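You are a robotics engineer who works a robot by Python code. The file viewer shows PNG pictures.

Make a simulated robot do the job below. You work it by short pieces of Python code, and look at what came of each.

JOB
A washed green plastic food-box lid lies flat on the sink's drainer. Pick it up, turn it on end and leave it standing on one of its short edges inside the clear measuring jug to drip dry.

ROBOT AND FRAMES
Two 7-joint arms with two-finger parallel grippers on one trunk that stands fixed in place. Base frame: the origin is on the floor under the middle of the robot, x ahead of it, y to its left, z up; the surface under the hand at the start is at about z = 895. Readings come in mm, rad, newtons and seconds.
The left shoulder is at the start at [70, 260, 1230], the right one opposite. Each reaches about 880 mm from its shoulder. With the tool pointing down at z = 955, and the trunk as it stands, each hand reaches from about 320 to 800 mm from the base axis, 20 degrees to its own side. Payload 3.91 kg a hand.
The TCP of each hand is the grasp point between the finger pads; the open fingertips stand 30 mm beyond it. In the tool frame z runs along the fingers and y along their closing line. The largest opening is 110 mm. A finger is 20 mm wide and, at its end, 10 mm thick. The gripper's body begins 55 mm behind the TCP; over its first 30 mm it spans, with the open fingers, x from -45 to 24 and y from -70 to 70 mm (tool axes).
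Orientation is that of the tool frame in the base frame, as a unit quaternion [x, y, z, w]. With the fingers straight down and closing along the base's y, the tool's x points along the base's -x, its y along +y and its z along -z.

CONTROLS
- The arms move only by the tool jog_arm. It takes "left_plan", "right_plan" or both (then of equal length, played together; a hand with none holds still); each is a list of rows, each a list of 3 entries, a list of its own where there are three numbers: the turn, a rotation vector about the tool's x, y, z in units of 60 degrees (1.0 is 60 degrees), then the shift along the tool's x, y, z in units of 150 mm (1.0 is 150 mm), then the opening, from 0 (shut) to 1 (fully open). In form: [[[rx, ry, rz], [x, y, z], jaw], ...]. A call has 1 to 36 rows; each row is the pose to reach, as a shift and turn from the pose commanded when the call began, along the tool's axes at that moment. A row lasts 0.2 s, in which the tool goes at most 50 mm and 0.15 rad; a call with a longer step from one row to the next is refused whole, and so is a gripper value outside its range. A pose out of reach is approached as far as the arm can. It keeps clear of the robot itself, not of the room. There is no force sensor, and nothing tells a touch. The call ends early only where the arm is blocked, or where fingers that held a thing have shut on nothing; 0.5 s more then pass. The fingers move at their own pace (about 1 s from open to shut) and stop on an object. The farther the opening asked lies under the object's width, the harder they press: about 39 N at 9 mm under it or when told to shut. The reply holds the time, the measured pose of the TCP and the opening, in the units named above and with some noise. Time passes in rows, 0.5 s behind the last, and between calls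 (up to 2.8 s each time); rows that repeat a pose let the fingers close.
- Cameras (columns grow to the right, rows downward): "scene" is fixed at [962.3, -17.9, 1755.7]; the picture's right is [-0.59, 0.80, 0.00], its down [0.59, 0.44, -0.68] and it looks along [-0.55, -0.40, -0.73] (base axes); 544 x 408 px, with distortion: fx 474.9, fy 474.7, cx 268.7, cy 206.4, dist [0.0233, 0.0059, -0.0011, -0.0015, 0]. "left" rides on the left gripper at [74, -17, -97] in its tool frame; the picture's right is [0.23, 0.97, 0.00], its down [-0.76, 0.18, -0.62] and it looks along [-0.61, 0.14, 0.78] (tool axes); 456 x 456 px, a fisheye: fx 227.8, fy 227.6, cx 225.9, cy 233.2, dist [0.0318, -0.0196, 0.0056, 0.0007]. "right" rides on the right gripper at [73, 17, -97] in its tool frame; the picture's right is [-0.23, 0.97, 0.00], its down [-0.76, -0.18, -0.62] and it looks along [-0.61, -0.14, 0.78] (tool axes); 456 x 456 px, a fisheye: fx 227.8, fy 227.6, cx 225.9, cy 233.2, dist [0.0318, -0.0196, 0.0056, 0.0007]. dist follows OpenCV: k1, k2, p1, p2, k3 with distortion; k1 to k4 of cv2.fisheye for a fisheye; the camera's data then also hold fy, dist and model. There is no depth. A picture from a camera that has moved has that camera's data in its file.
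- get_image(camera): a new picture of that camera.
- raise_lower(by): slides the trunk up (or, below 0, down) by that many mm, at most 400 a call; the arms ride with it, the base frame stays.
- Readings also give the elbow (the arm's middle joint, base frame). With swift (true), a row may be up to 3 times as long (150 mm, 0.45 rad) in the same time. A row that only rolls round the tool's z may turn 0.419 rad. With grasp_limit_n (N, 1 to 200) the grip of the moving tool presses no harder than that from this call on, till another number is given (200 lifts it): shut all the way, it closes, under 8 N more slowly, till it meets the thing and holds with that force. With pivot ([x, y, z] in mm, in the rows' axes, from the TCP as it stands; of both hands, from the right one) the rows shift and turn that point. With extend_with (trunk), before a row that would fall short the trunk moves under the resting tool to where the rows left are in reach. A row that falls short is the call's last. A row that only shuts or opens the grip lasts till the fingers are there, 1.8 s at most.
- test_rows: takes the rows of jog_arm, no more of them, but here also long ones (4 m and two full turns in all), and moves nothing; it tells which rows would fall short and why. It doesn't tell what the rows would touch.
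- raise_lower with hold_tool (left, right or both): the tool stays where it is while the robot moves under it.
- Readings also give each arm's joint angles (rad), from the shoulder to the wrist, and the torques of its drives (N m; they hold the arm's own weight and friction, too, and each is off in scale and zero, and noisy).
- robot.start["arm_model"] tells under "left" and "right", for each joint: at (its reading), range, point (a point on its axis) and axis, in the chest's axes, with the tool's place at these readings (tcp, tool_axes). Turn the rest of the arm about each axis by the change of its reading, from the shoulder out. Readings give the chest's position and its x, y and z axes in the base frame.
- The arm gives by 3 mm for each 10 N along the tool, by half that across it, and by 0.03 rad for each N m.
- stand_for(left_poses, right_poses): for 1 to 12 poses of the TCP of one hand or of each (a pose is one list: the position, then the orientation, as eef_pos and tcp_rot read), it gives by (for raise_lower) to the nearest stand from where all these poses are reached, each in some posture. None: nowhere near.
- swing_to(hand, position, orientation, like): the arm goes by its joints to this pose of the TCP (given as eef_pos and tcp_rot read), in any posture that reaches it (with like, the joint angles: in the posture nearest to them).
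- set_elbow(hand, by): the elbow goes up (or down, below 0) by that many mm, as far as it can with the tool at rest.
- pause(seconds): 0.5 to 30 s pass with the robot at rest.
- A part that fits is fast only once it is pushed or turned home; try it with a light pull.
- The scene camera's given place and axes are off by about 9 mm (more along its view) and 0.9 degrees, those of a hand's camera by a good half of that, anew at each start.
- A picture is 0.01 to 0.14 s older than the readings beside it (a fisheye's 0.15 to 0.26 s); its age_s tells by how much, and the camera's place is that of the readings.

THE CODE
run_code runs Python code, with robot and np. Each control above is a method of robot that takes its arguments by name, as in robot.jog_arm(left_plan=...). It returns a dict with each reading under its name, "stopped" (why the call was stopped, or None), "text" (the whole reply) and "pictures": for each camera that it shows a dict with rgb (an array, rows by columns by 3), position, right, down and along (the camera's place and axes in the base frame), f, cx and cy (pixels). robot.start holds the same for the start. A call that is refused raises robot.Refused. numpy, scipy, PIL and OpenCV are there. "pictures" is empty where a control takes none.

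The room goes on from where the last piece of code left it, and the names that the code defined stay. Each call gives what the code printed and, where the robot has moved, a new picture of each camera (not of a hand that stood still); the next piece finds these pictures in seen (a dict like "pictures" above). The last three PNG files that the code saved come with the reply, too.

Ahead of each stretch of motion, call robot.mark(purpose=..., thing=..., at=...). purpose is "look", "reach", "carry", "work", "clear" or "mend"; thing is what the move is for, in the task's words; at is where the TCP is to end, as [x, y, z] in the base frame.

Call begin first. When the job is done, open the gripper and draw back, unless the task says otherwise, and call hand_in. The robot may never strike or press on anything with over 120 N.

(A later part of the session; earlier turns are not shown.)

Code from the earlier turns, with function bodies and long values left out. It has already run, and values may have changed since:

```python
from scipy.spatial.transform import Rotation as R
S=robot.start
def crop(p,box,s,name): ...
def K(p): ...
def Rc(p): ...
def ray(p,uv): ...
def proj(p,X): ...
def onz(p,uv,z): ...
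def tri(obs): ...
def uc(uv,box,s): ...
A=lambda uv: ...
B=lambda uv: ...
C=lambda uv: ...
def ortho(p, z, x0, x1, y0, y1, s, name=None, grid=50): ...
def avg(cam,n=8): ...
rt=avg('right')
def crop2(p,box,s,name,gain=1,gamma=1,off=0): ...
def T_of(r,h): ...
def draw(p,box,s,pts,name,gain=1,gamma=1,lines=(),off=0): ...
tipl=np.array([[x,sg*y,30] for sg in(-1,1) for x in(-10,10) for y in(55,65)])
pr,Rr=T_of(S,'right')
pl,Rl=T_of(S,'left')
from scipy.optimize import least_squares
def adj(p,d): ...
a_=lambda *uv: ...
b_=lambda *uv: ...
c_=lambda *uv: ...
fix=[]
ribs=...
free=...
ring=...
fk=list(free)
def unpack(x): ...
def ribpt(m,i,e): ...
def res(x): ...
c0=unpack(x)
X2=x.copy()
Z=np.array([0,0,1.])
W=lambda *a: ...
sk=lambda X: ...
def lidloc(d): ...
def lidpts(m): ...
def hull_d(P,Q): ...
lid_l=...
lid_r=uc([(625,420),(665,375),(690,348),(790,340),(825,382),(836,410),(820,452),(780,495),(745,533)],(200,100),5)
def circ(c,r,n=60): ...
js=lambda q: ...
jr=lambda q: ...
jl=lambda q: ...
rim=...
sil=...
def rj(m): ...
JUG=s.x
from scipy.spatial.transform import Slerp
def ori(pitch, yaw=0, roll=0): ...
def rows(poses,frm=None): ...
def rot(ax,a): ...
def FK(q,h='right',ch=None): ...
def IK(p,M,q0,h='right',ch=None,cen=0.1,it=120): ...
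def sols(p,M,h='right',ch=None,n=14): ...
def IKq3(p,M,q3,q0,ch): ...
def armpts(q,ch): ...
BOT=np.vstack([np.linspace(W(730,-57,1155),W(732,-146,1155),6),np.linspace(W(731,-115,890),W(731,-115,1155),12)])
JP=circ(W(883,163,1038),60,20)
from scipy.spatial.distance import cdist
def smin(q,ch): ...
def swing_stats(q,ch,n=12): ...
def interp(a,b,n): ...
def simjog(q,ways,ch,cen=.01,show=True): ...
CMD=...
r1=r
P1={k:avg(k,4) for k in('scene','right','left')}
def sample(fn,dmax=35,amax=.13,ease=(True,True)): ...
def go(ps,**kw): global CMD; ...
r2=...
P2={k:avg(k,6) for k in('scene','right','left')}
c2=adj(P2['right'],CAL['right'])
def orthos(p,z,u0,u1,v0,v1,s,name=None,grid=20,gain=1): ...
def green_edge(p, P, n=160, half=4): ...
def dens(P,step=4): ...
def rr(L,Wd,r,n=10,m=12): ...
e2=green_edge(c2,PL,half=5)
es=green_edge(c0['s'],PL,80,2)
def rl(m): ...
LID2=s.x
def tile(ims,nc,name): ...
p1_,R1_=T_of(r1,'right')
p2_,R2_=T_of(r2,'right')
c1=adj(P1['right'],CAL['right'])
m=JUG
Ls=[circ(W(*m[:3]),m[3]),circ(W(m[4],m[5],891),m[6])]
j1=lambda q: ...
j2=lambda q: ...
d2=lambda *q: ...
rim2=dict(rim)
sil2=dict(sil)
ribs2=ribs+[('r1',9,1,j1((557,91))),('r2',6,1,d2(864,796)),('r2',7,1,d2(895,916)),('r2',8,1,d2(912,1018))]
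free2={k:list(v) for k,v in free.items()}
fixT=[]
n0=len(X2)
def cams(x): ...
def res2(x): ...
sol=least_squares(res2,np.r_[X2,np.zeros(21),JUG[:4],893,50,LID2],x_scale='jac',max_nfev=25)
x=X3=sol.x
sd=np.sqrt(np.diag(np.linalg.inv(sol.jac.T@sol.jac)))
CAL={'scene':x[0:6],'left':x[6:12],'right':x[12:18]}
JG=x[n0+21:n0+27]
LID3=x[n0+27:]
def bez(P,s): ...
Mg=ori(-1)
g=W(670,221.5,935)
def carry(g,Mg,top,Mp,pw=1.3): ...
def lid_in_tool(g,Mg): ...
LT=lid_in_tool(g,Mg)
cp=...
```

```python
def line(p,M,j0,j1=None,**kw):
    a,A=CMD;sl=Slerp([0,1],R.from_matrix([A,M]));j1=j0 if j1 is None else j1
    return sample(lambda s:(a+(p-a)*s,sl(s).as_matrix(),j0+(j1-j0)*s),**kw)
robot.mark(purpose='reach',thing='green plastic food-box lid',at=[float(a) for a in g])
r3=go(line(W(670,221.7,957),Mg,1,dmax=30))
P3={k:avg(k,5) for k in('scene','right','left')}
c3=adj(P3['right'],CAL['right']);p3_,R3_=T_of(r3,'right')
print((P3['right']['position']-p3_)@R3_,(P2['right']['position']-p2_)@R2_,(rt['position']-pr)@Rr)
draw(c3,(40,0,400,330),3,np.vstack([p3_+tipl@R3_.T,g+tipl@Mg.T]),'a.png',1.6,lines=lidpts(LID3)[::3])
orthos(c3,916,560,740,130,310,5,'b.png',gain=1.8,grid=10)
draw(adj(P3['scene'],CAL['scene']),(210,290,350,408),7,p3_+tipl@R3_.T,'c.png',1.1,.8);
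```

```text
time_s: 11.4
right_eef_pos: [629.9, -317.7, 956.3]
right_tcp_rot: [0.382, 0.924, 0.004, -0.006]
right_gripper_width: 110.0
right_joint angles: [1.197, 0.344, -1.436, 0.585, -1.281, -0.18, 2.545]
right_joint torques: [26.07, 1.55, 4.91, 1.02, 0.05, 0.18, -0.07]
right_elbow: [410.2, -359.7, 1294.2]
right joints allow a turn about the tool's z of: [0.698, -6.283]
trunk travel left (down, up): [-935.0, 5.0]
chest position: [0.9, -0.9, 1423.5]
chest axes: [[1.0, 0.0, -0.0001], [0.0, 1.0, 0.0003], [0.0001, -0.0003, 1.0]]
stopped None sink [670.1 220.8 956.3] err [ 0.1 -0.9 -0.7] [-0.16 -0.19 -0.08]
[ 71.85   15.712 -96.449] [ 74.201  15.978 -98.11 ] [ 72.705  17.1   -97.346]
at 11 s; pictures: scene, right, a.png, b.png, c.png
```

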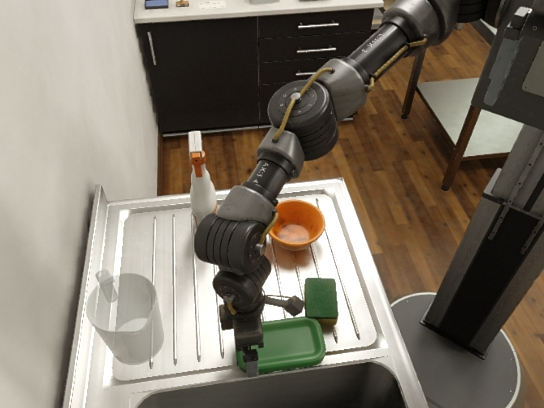

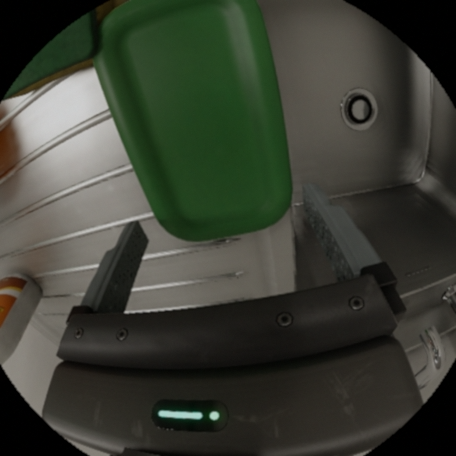

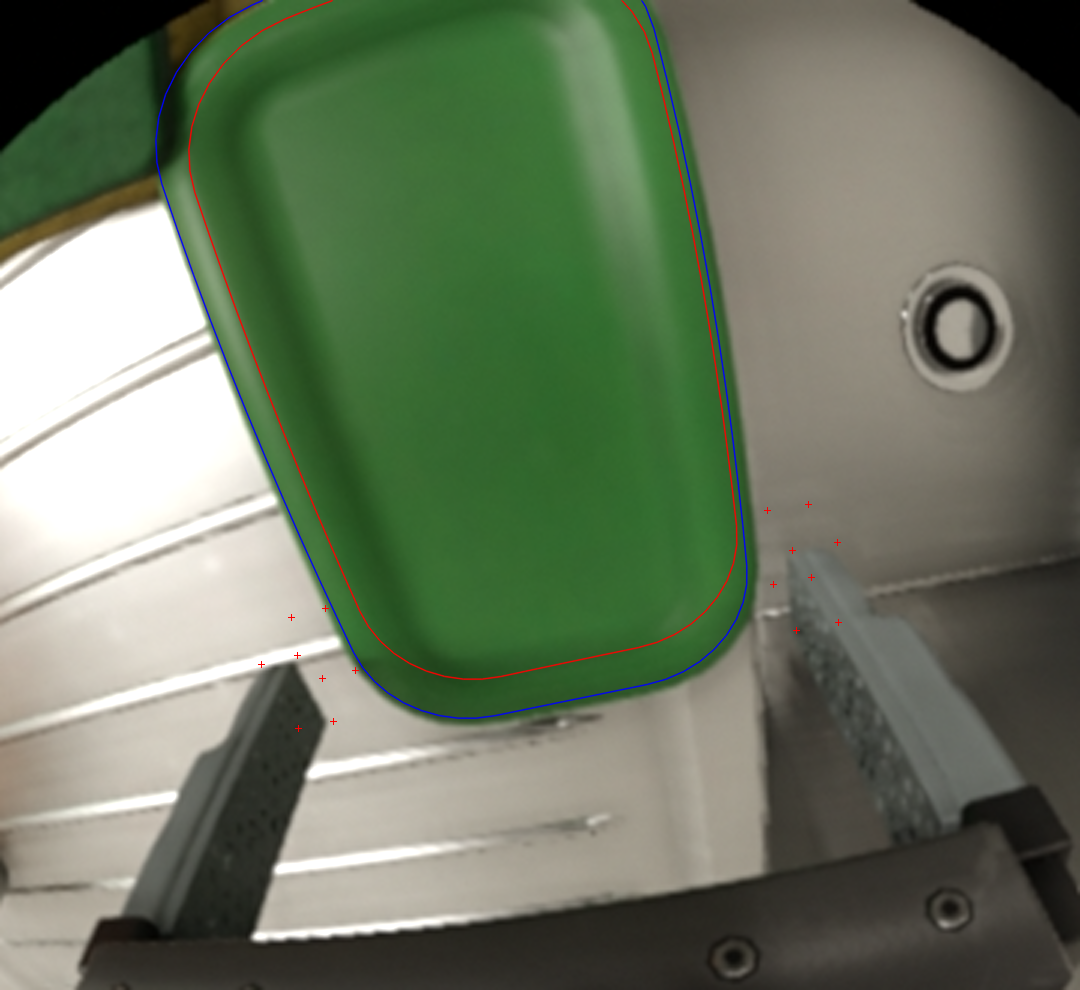

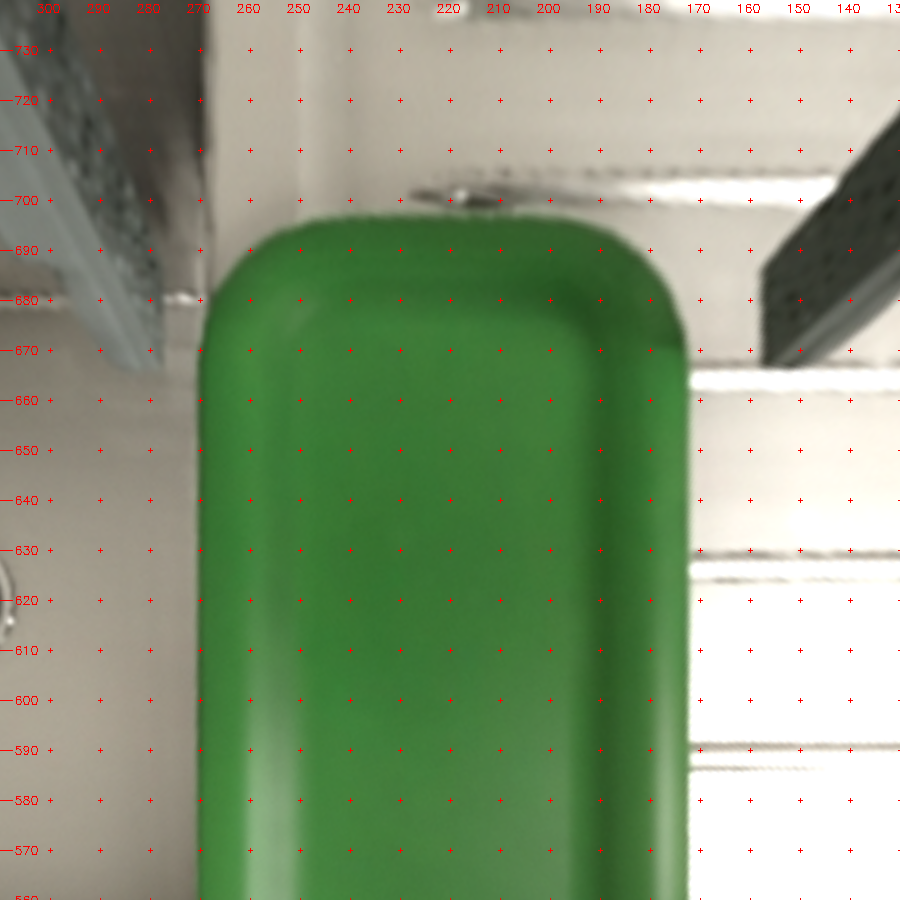

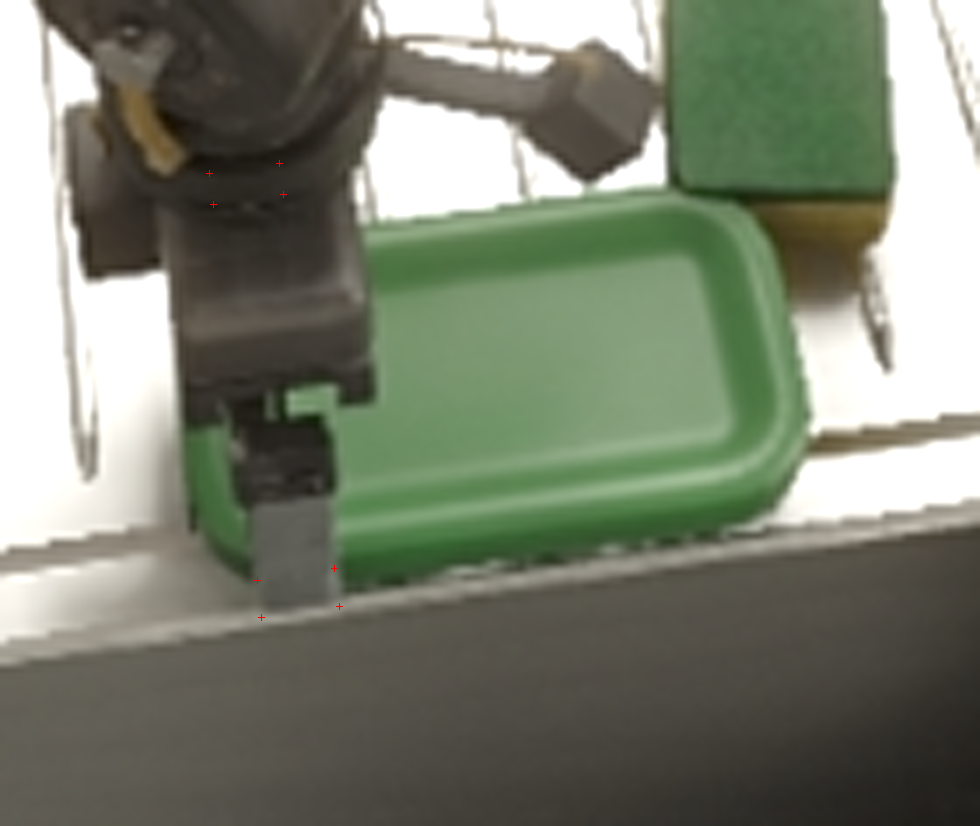

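```python
g=W(669,222,935.3)
robot.mark(purpose='reach',thing='green plastic food-box lid',at=[float(a) for a in g])
ps=line(g,Mg,1,dmax=14)+[(g,Mg,1),(g,Mg,0)]
r4=go(ps,grasp_limit_n=30)
P4={k:avg(k,5) for k in('scene','right','left')}
c4=adj(P4['right'],CAL['right']);p4_,R4_=T_of(r4,'right')
draw(c4,(40,0,400,330),3,[],'a.png',1.8,lines=lidpts(LID3)[::3])
draw(adj(P4['scene'],CAL['scene']),(210,290,350,408),7,[],'b.png',1.1,.8);
```

```text
time_s: 13.7
right_eef_pos: [630.9, -316.2, 935.9]
right_tcp_rot: [0.382, 0.924, 0.003, -0.006]
right_gripper_width: 97.1
right_joint angles: [1.178, 0.281, -1.468, 0.438, -1.23, -0.134, 2.468]
right_joint torques: [25.9, 1.78, 4.26, 1.12, 0.06, -0.04, -0.01]
right_elbow: [415.6, -335.8, 1288.3]
right joints allow a turn about the tool's z of: [0.698, -6.283]
trunk travel left (down, up): [-935.0, 5.0]
chest position: [1.0, -0.6, 1423.5]
chest axes: [[1.0, 0.0, -0.0001], [0.0, 1.0, 0.0001], [0.0001, -0.0001, 1.0]]
stopped None sink [669.7 222.5 935.9] err [0.7 0.5 0.6] [-0.05 -0.23 -0.08]
at 14 s; pictures: scene, right, a.png, b.png
```

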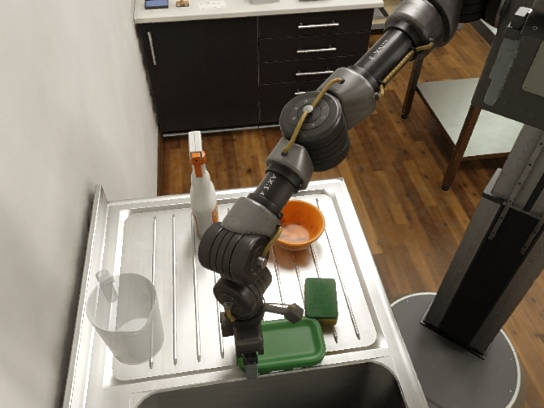

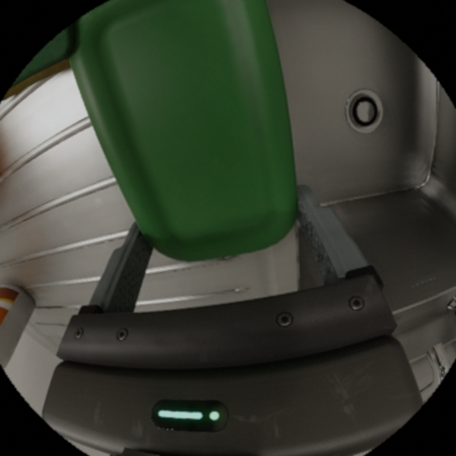

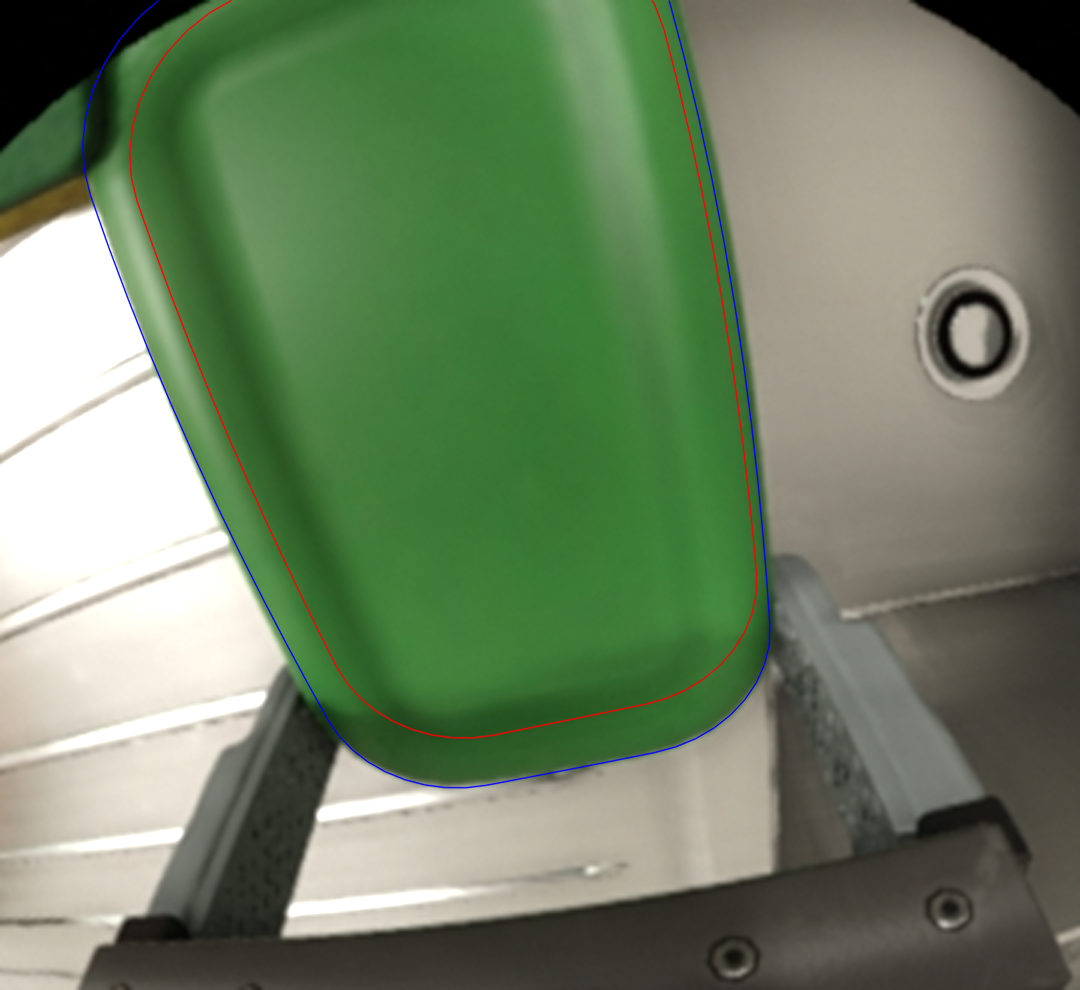

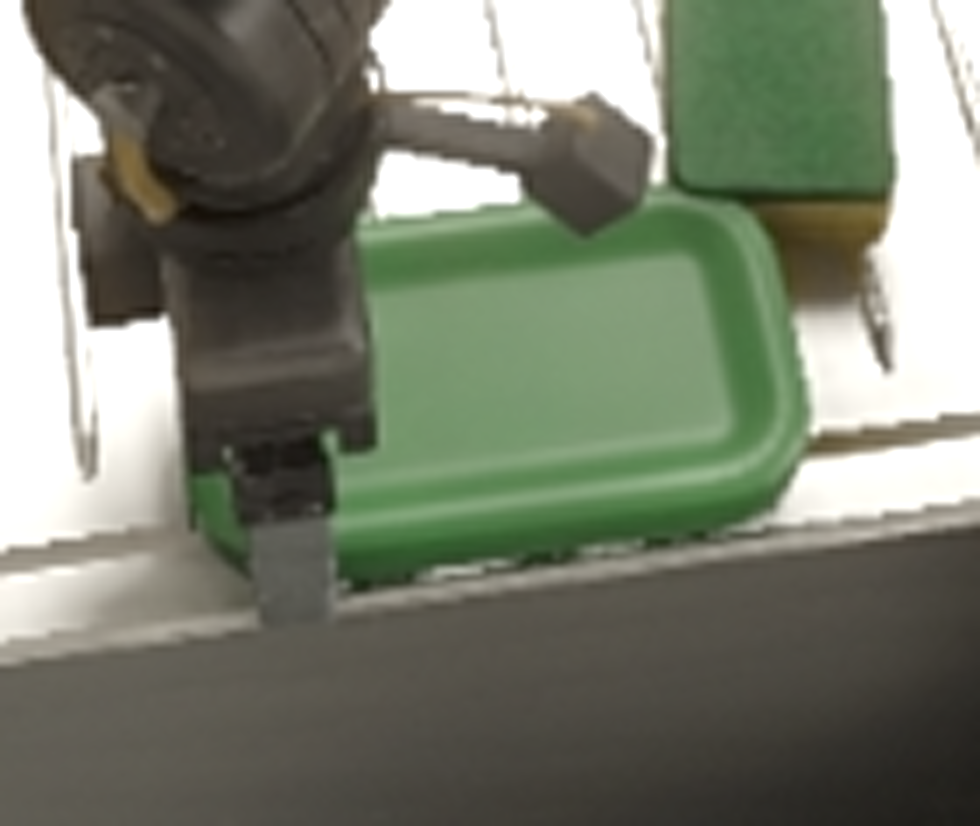

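```python
YAW=10;Mp=ori(89,YAW);pp=W(883,164,1051)-Mp[:,2]*24
robot.mark(purpose='carry',thing='green plastic food-box lid',at=[float(a) for a in pp])
ps=[(g+W(3,3,1.5),Mg,0),(g+W(8,7,4),Mg,0),(g+W(12,8,13),Mg,0),(g+W(15,7,30),Mg,0),(g+W(17,5,48),ori(1),0),(g+W(18,3,58),ori(3),0)]
print(robot.test_rows(right_plan=rows(ps))['text'])
r5=go(ps)
P5={k:avg(k,3) for k in('scene','right','left')}
tile([crop2(P4['right'],(40,0,400,330),2,None,1.8),crop2(P5['right'],(40,0,400,330),2,None,1.8)],2,'a.png')
```

```text
every row is in reach
time_s: 15.6
right_eef_pos: [647.1, -326.4, 993.6]
right_tcp_rot: [0.382, 0.924, -0.01, 0.024]
right_gripper_width: 97.2
right_joint angles: [1.269, 0.379, -1.489, 0.684, -1.304, -0.195, 2.627]
right_joint torques: [25.55, 2.06, 5.87, 1.5, -0.03, 0.05, -0.02]
right_elbow: [414.8, -372.6, 1317.3]
right joints allow a turn about the tool's z of: [0.524, -6.283]
trunk travel left (down, up): [-935.0, 5.0]
chest position: [0.2, -0.4, 1425.4]
chest axes: [[1.0, 0.0001, -0.0005], [-0.0001, 1.0, 0.0001], [0.0005, -0.0001, 1.0]]
stopped None sink [688.4 226.8 993.6] err [1.4 1.8 0.3] [ 0.    0.02 -0.08]
at 16 s; pictures: scene, right, a.png
```

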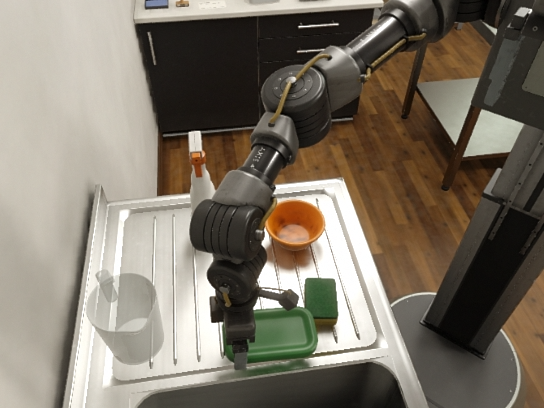

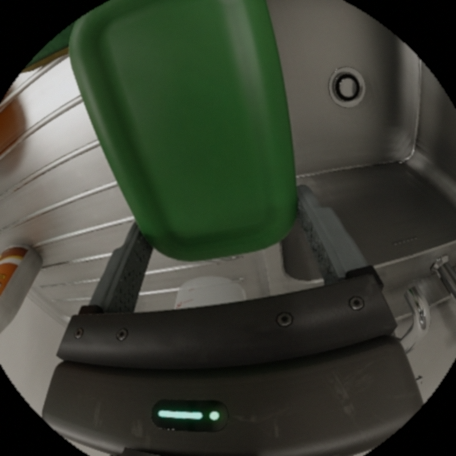

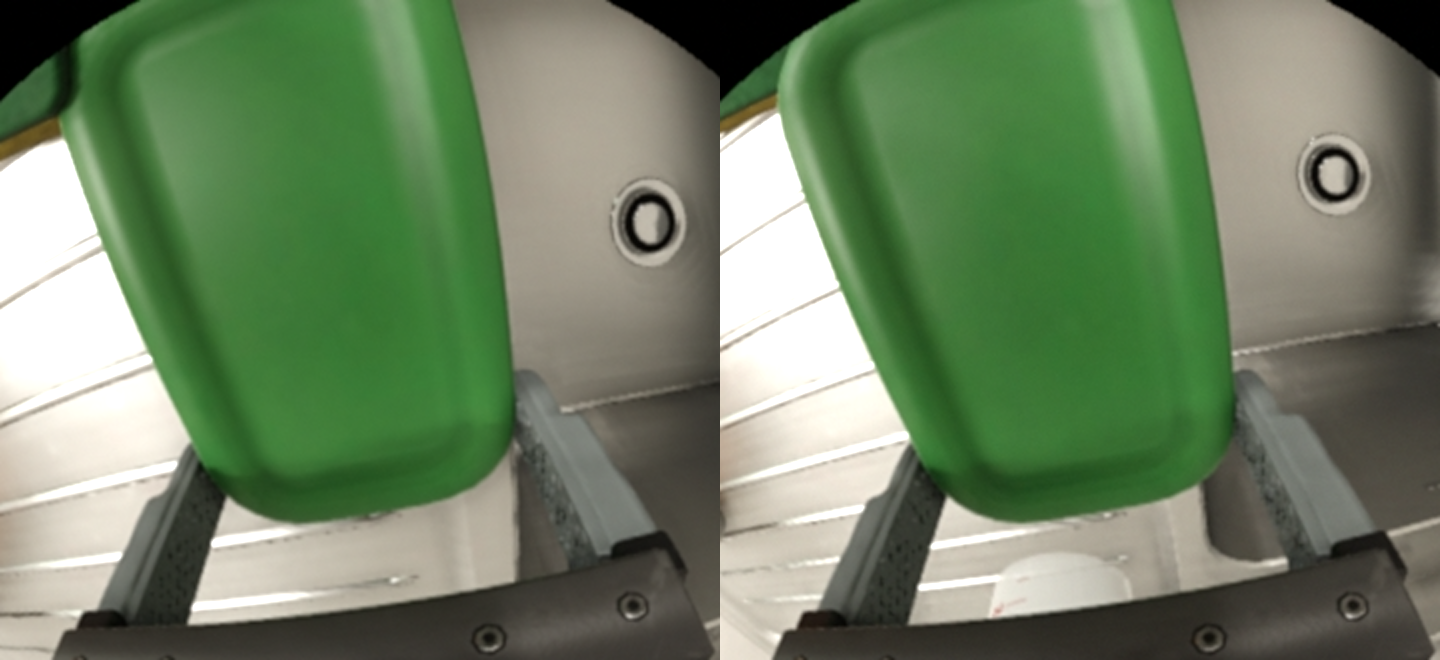

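```python
LT=lid_in_tool(g,Mg);print(LT.min(0),LT.max(0))
cen=(LT.min(0)+LT.max(0))/2
off=Mp@cen;top=W(883.2,164.1,0)-off;top[2]=1203
a,A=CMD;sl=Slerp([0,1],R.from_matrix([A,Mp]))
fn=lambda s:(bez([a,a+W(15,0,120),top+W(-110,25,10),top],s),sl(s**1.1).as_matrix(),0)
cp=sample(fn,35,.11)
t=robot.test_rows(right_plan=rows(cp+[(top-Z*155,Mp,0),(top-Z*80-Mp[:,2]*110,Mp,1)]));print(len(cp),t['text'])
cl=min(cdist(p+LT@M.T,circ(W(883,164,1038),59)).min() for p,M,j in cp);print('clear',cl)
if t['text'].startswith('every row') and cl>12:
    robot.mark(purpose='carry',thing='green plastic food-box lid',at=[float(a) for a in top-Z*152])
    r6=go(cp)
    P6={k:avg(k,5) for k in('scene','right','left')}
    p6_,R6_=T_of(r6,'right');n=len(LT)//4
    def show(P,p,M,names=('a.png','b.png','c.png')):
        X=p+LT@M.T;Ls=[circ(W(*JG[:3]),JG[3]),circ(W(JG[0],JG[1],JG[4]),JG[5]),X[:n],X[-n:]]
        for k,box,s_,gn,nm in[('scene',(50,190,220,390),4,1,names[0]),('right',(0,0,380,330),2,1.8,names[1]),('left',(0,110,130,250),5,1.4,names[2])]:
            c=adj(P[k],CAL[k]);tile([draw(c,box,s_,[],None,gn),draw(c,box,s_,[],None,gn,lines=Ls)],2,nm)
    show(P6,*CMD)
    print('bottle',cdist(armpts(np.array(r6['right_joint angles']),np.array(r6['chest position'])),BOT).min())
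```

```text
[-26.458 -49.306  14.898] [143.213  48.431  35.8  ]
16 every row is in reach
clear 16.096738415056105
time_s: 21.9
right_eef_pos: [719.8, -494.5, 1202.9]
right_tcp_rot: [0.216, 0.681, -0.212, 0.667]
right_gripper_width: 97.2
right_joint angles: [1.574, 0.752, -2.377, 1.45, 0.344, -1.325, 2.033]
right_joint torques: [22.34, 0.66, 7.79, -1.18, 1.2, -0.41, -0.08]
right_elbow: [362.2, -505.1, 1403.8]
right joints allow a turn about the tool's z of: [3.665, -5.934]
trunk travel left (down, up): [-935.0, 5.0]
chest position: [-0.9, -0.2, 1425.0]
chest axes: [[1.0, -0.0002, 0.0], [0.0002, 1.0, 0.0004], [0.0, -0.0004, 1.0]]
stopped None sink [ 858.6  159.3 1202.9] err [-0.5 -1.  -0.1] [ 0.23  0.18 -0.03]
bottle 157.86560616467844
at 22 s; pictures: scene, right, a.png, b.png, c.png
```

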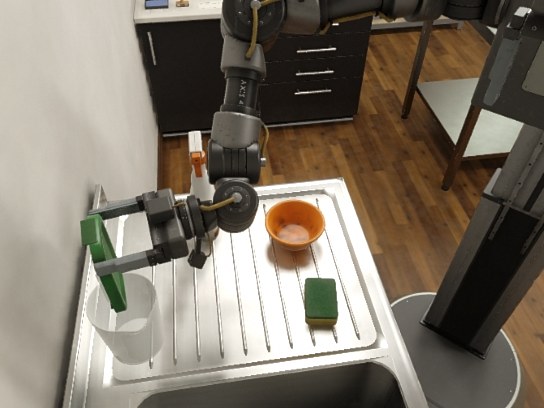

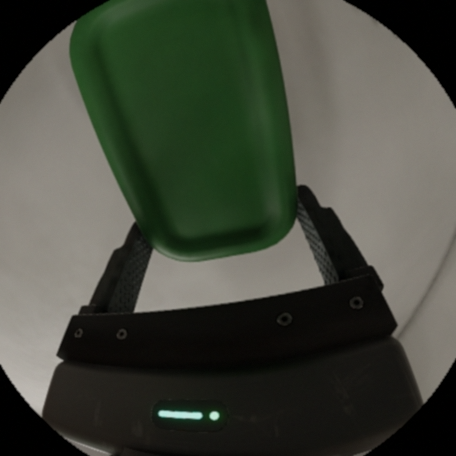

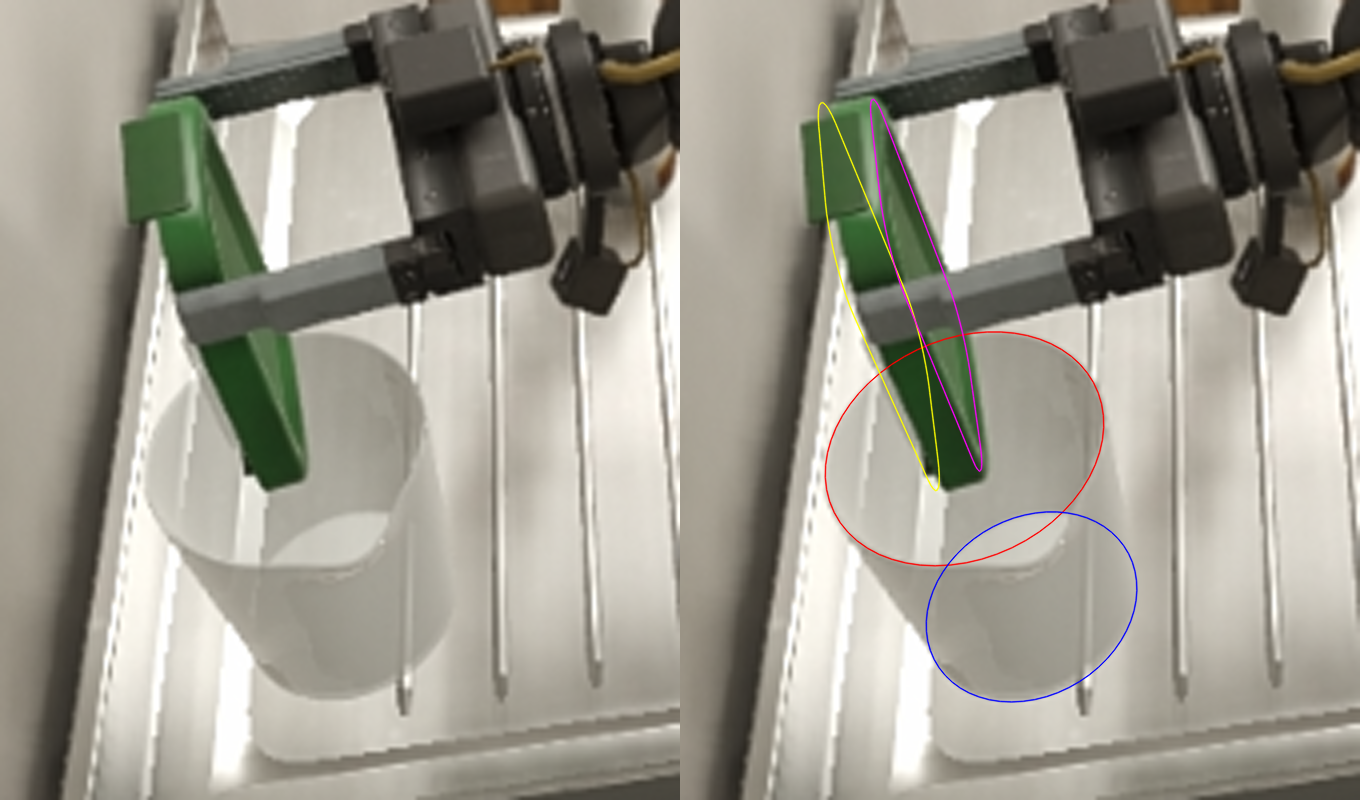

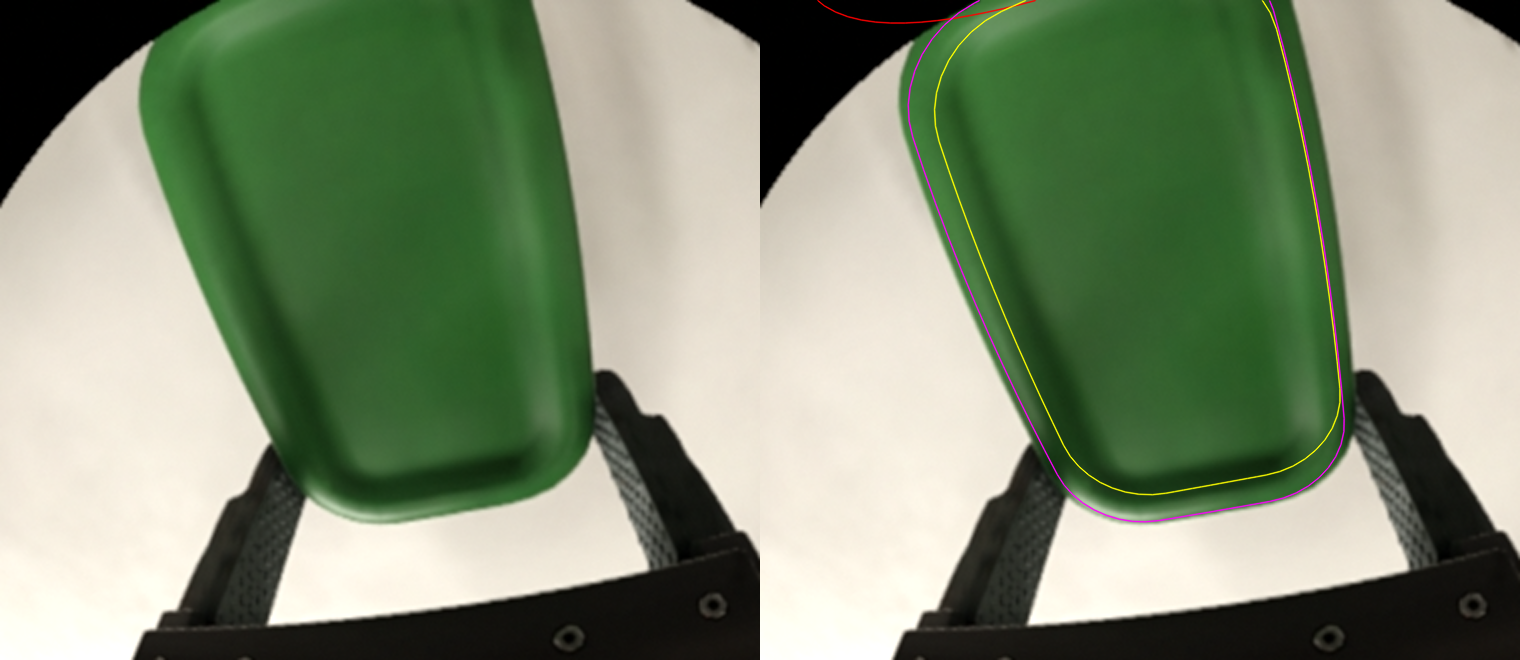

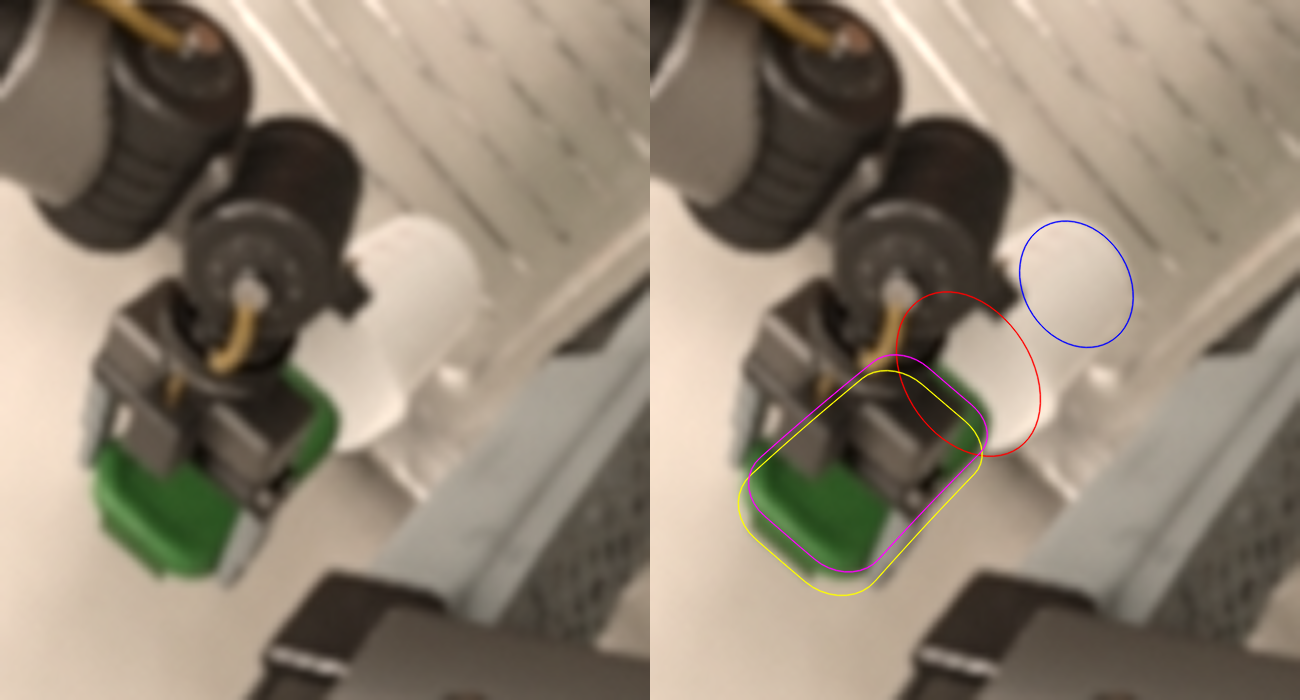

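```python
LT[:,2]+=np.repeat([-3,-1.3,-1.3,-1.3],n);cen=(LT.min(0)+LT.max(0))/2
mid=W(883.2,164.1,0)-Mp@cen;mid[2]=1095
q=np.array(r6['right_joint angles']);ch=np.array(r6['chest position']);bm=[]
for q3 in np.arange(-2.55,-.5,.35):
    q,e,mg=IKq3(mid-Z*45,Mp,q3,q,ch);bm.append(cdist(armpts(q,ch),BOT).min());print(q.round(2),round(e,3),round(bm[-1]),sk(FK(q,'right',ch)[2][3:6]).round().tolist())
if min(bm)>100:
    robot.mark(purpose='carry',thing='green plastic food-box lid',at=[float(a) for a in mid-Z*44])
    r7=go(line(mid,Mp,0,dmax=20))
    P7={k:avg(k,5) for k in('scene','right','left')};show(P7,*CMD)
```

```text
[ 1.31  0.47 -2.55  1.   -0.05 -1.25  2.73] 0.0 156 [[574.0, -15.0, 1311.0], [656.0, 95.0, 1121.0], [674.0, 128.0, 1053.0]]
[ 1.11  0.57 -2.2   0.92  0.59 -1.14  1.94] 0.0 129 [[567.0, -62.0, 1261.0], [654.0, 58.0, 1080.0], [674.0, 128.0, 1053.0]]
[ 0.94  0.57 -1.85  0.85  0.81 -0.96  1.56] 0.0 144 [[548.0, -75.0, 1222.0], [641.0, 58.0, 1053.0], [674.0, 128.0, 1053.0]]
[ 0.81  0.54 -1.5   0.81  0.89 -0.76  1.28] 0.0 166 [[527.0, -79.0, 1191.0], [627.0, 68.0, 1039.0], [674.0, 128.0, 1053.0]]
[ 0.7   0.48 -1.15  0.81  0.9  -0.55  1.03] 0.0 189 [[504.0, -76.0, 1166.0], [615.0, 82.0, 1033.0], [674.0, 128.0, 1053.0]]
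[ 0.61  0.4  -0.8   0.83  0.86 -0.35  0.79] 0.0 209 [[481.0, -69.0, 1145.0], [606.0, 96.0, 1036.0], [674.0, 128.0, 1053.0]]
time_s: 24.1
right_eef_pos: [722.5, -493.8, 1096.1]
right_tcp_rot: [0.216, 0.681, -0.211, 0.667]
right_gripper_width: 97.2
right_joint angles: [1.328, 0.616, -2.395, 1.154, 0.398, -1.269, 2.161]
right_joint torques: [22.64, 3.14, 6.3, -2.36, 1.09, -0.41, -0.07]
right_elbow: [376.6, -460.5, 1326.1]
right joints allow a turn about the tool's z of: [4.712, -5.76]
trunk travel left (down, up): [-935.0, 5.0]
chest position: [-0.6, 0.1, 1424.8]
chest axes: [[1.0, 0.0, -0.0003], [0.0, 1.0, 0.0001], [0.0003, -0.0001, 1.0]]
stopped None sink [ 860.1  161.7 1096.1] err [-1.2  1.   1.1] [0.15 0.2  0.05]
at 24 s; pictures: scene, right, a.png, b.png, c.png
```

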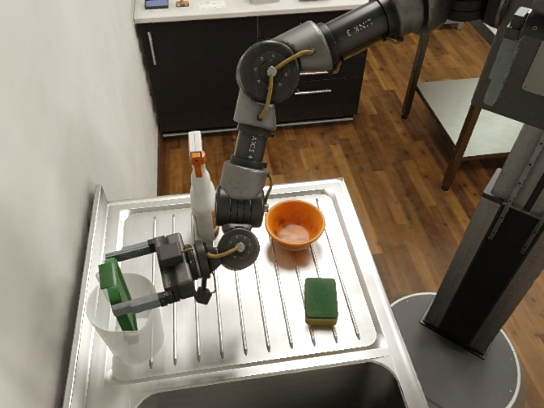

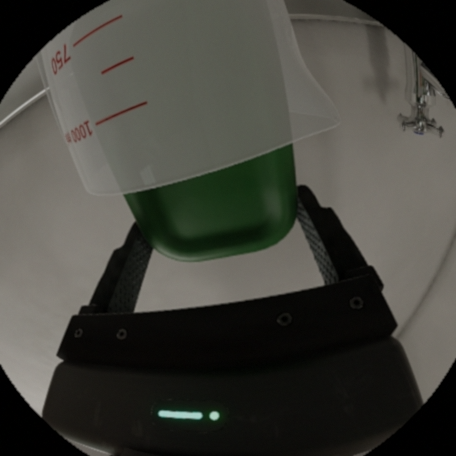

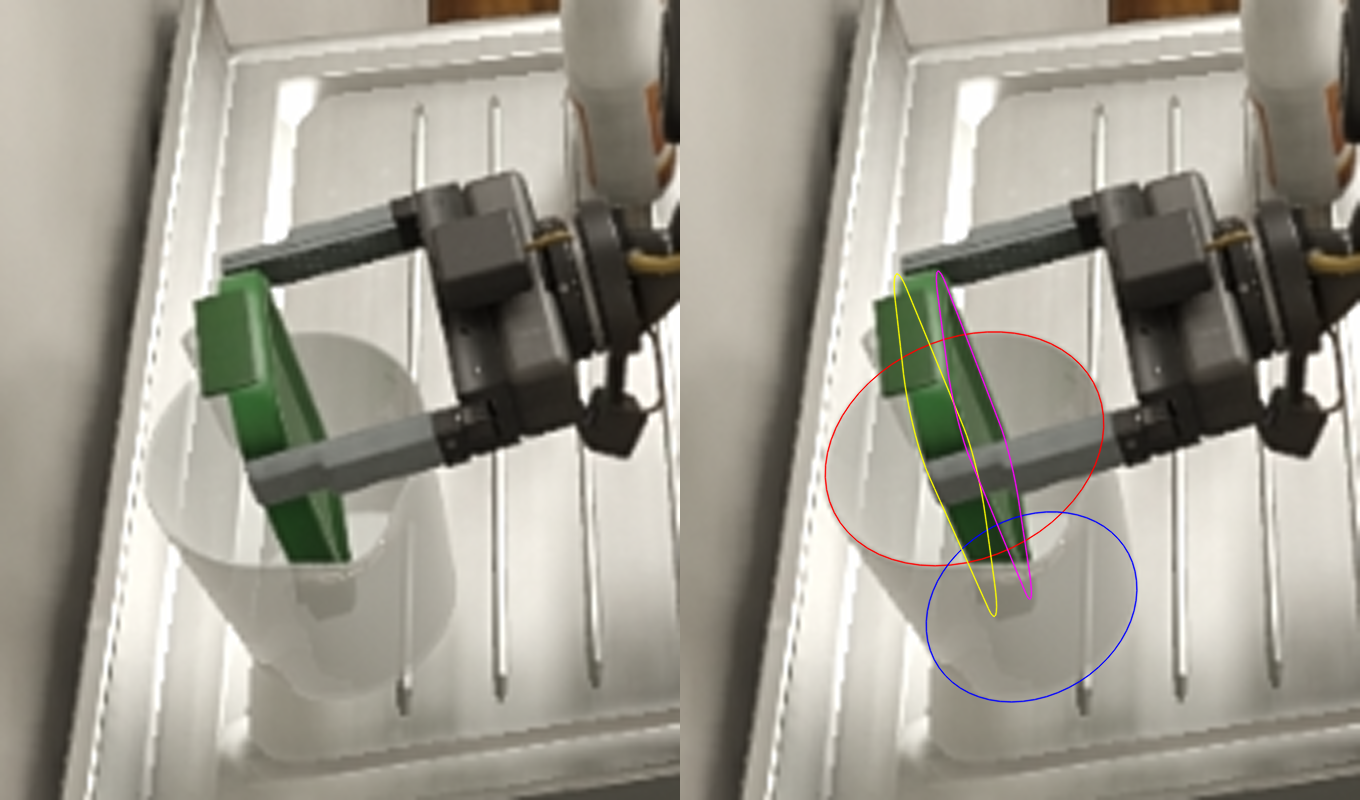

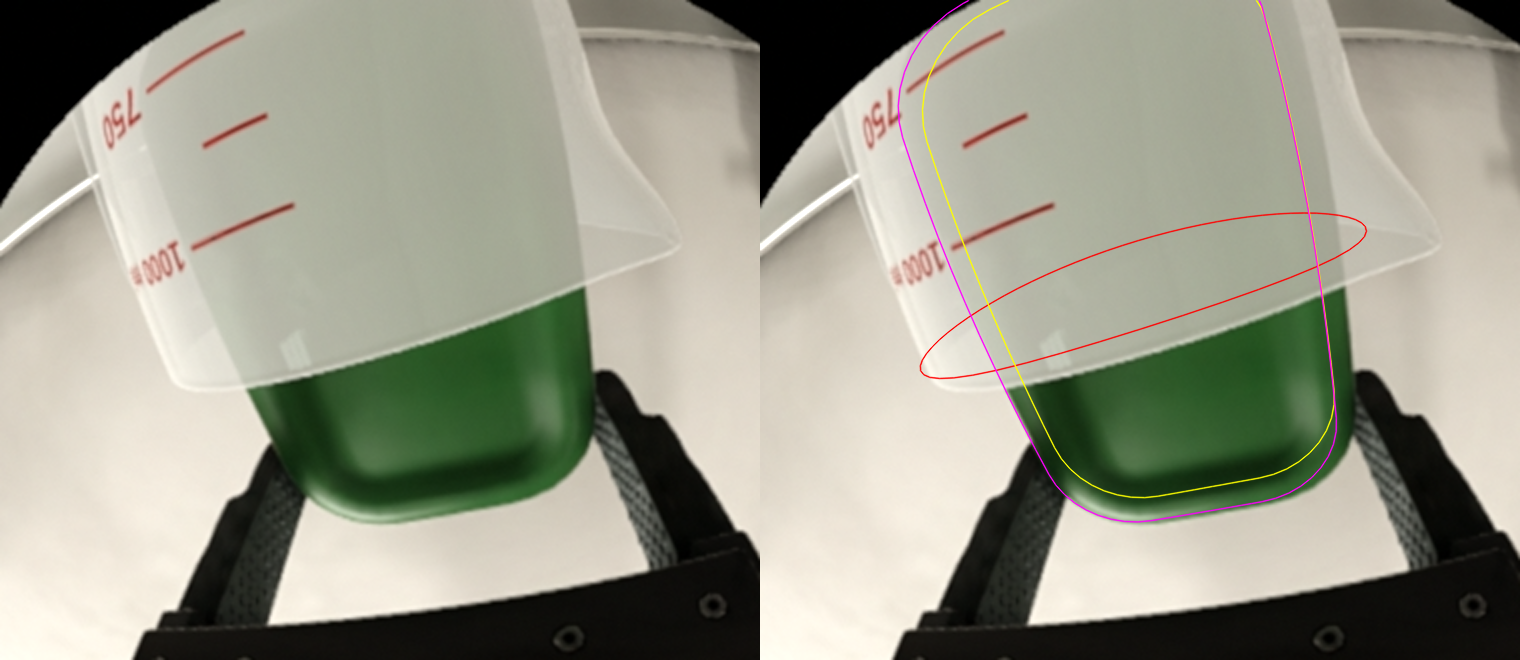

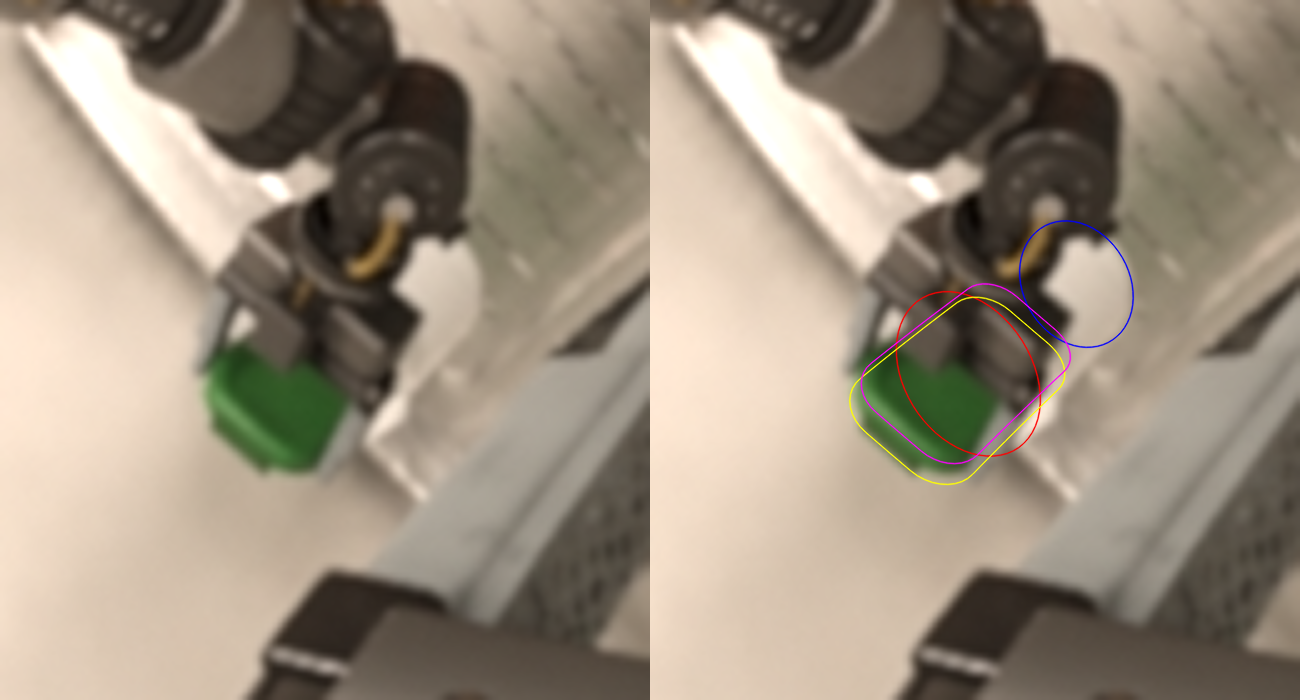

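```python
pairs=[(rt,S),(P1['right'],r1),(P2['right'],r2),(P3['right'],r3),(P4['right'],r4),(P5['right'],r5),(P6['right'],r6),(P7['right'],r7)]
pos=[];Ms=[]
for P,r in pairs:
    p,M=T_of(r,'right');pos.append((P['position']-p)@M);Ms.append(M.T@Rc(P))
print(np.round(pos,1))
def toolcam(P):
    q=dict(P);q['position']=np.array([72.8,17.0,-97.3]);q['right'],q['down'],q['along']=R.from_matrix(Ms).mean().as_matrix().T
    return adj(q,CAL['right'])
tc=toolcam(P7['right']);e=lambda q:uc(q,(0,0),2)
rimp=e([(200,392),(250,388),(330,372),(420,346),(500,319)]);silp=e([(78,115),(98,180),(130,275),(165,365),(572,5),(585,60)])
def rj(m):
    f=lambda X:(X-CMD[0])@CMD[1]
    top=f(circ(W(*m[:3]),JG[3],120));bot=f(circ(W(m[0],m[1],m[2]-145.5),JG[5],120))
    nrm=lambda X:((X-tc['position'])@Rc(tc));nn=lambda X:nrm(X)[:,:2]/nrm(X)[:,2:]*228
    on=lambda q:nn(tc['position']+ray(tc,q))
    return np.r_[hull_d(nn(top),on(rimp)),hull_d(nn(np.vstack([top,top*.5+bot*.5])),on(silp))/2,(m[0]-883.2)/2]
s=least_squares(rj,JG[:3]);print(s.x,s.fun)
def onplane(q,z):
    d=ray(tc,q);return tc['position']+d*((z-tc['position'][2])/d[:,2])[:,None]
print(onplane(e([(150,150),(200,290),(262,420),(533,5),(570,190),(592,350)]),18.5))
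print('jug axis in tool',(W(*s.x)-CMD[0])@CMD[1])
```

```text
[[ 72.7  17.1 -97.3]
 [ 73.7  16.4 -95.4]
 [ 74.2  16.  -98.1]
 [ 71.8  15.7 -96.4]
 [ 73.   15.1 -94.2]
 [ 72.   16.3 -97.2]
 [ 73.9  18.3 -98.1]
 [ 74.3  18.8 -98.2]]
[ 882.11   165.24  1040.691] [-0.803 -0.502  0.511  0.388  0.166  1.341 -0.305 -0.664 -0.154  0.892 -1.015 -0.545]
[[109.103 -47.877  18.5  ]
 [ 67.266 -49.415  18.5  ]
 [ 23.648 -49.649  18.5  ]
 [112.578  49.651  18.5  ]
 [ 65.927  48.78   18.5  ]
 [ 22.496  49.14   18.5  ]]
jug axis in tool [53.929  0.874 22.246]
at 24 s; pictures: none, as the robot has not moved
```

```python
fin=CMD[0]+W(-0.3,0.4,0);fin[2]=1052.8
robot.mark(purpose='carry',thing='green plastic food-box lid',at=[float(a) for a in fin])
r8=go(line(fin,Mp,0,dmax=11))
P8={k:avg(k,4) for k in('scene','right','left')};show(P8,*CMD)
```

```text
time_s: 25.6
right_eef_pos: [723.8, -494.2, 1054.7]
right_tcp_rot: [0.215, 0.679, -0.211, 0.669]
right_gripper_width: 97.2
right_joint angles: [1.208, 0.559, -2.358, 0.983, 0.403, -1.213, 2.197]
right_joint torques: [21.23, 3.93, 4.71, -1.51, 0.61, -0.03, -0.04]
right_elbow: [371.4, -442.7, 1287.4]
right joints allow a turn about the tool's z of: [4.712, -5.76]
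trunk travel left (down, up): [-935.0, 5.0]
chest position: [-1.0, 2.0, 1425.6]
chest axes: [[1.0, 0.0, 0.0009], [0.0, 1.0, -0.0006], [-0.0009, 0.0006, 1.0]]
stopped None sink [ 861.3  162.4 1054.7] err [0.3 1.3 1.9] [ 0.07 -0.13  0.07]
at 26 s; pictures: scene, right, a.png, b.png, c.png
```

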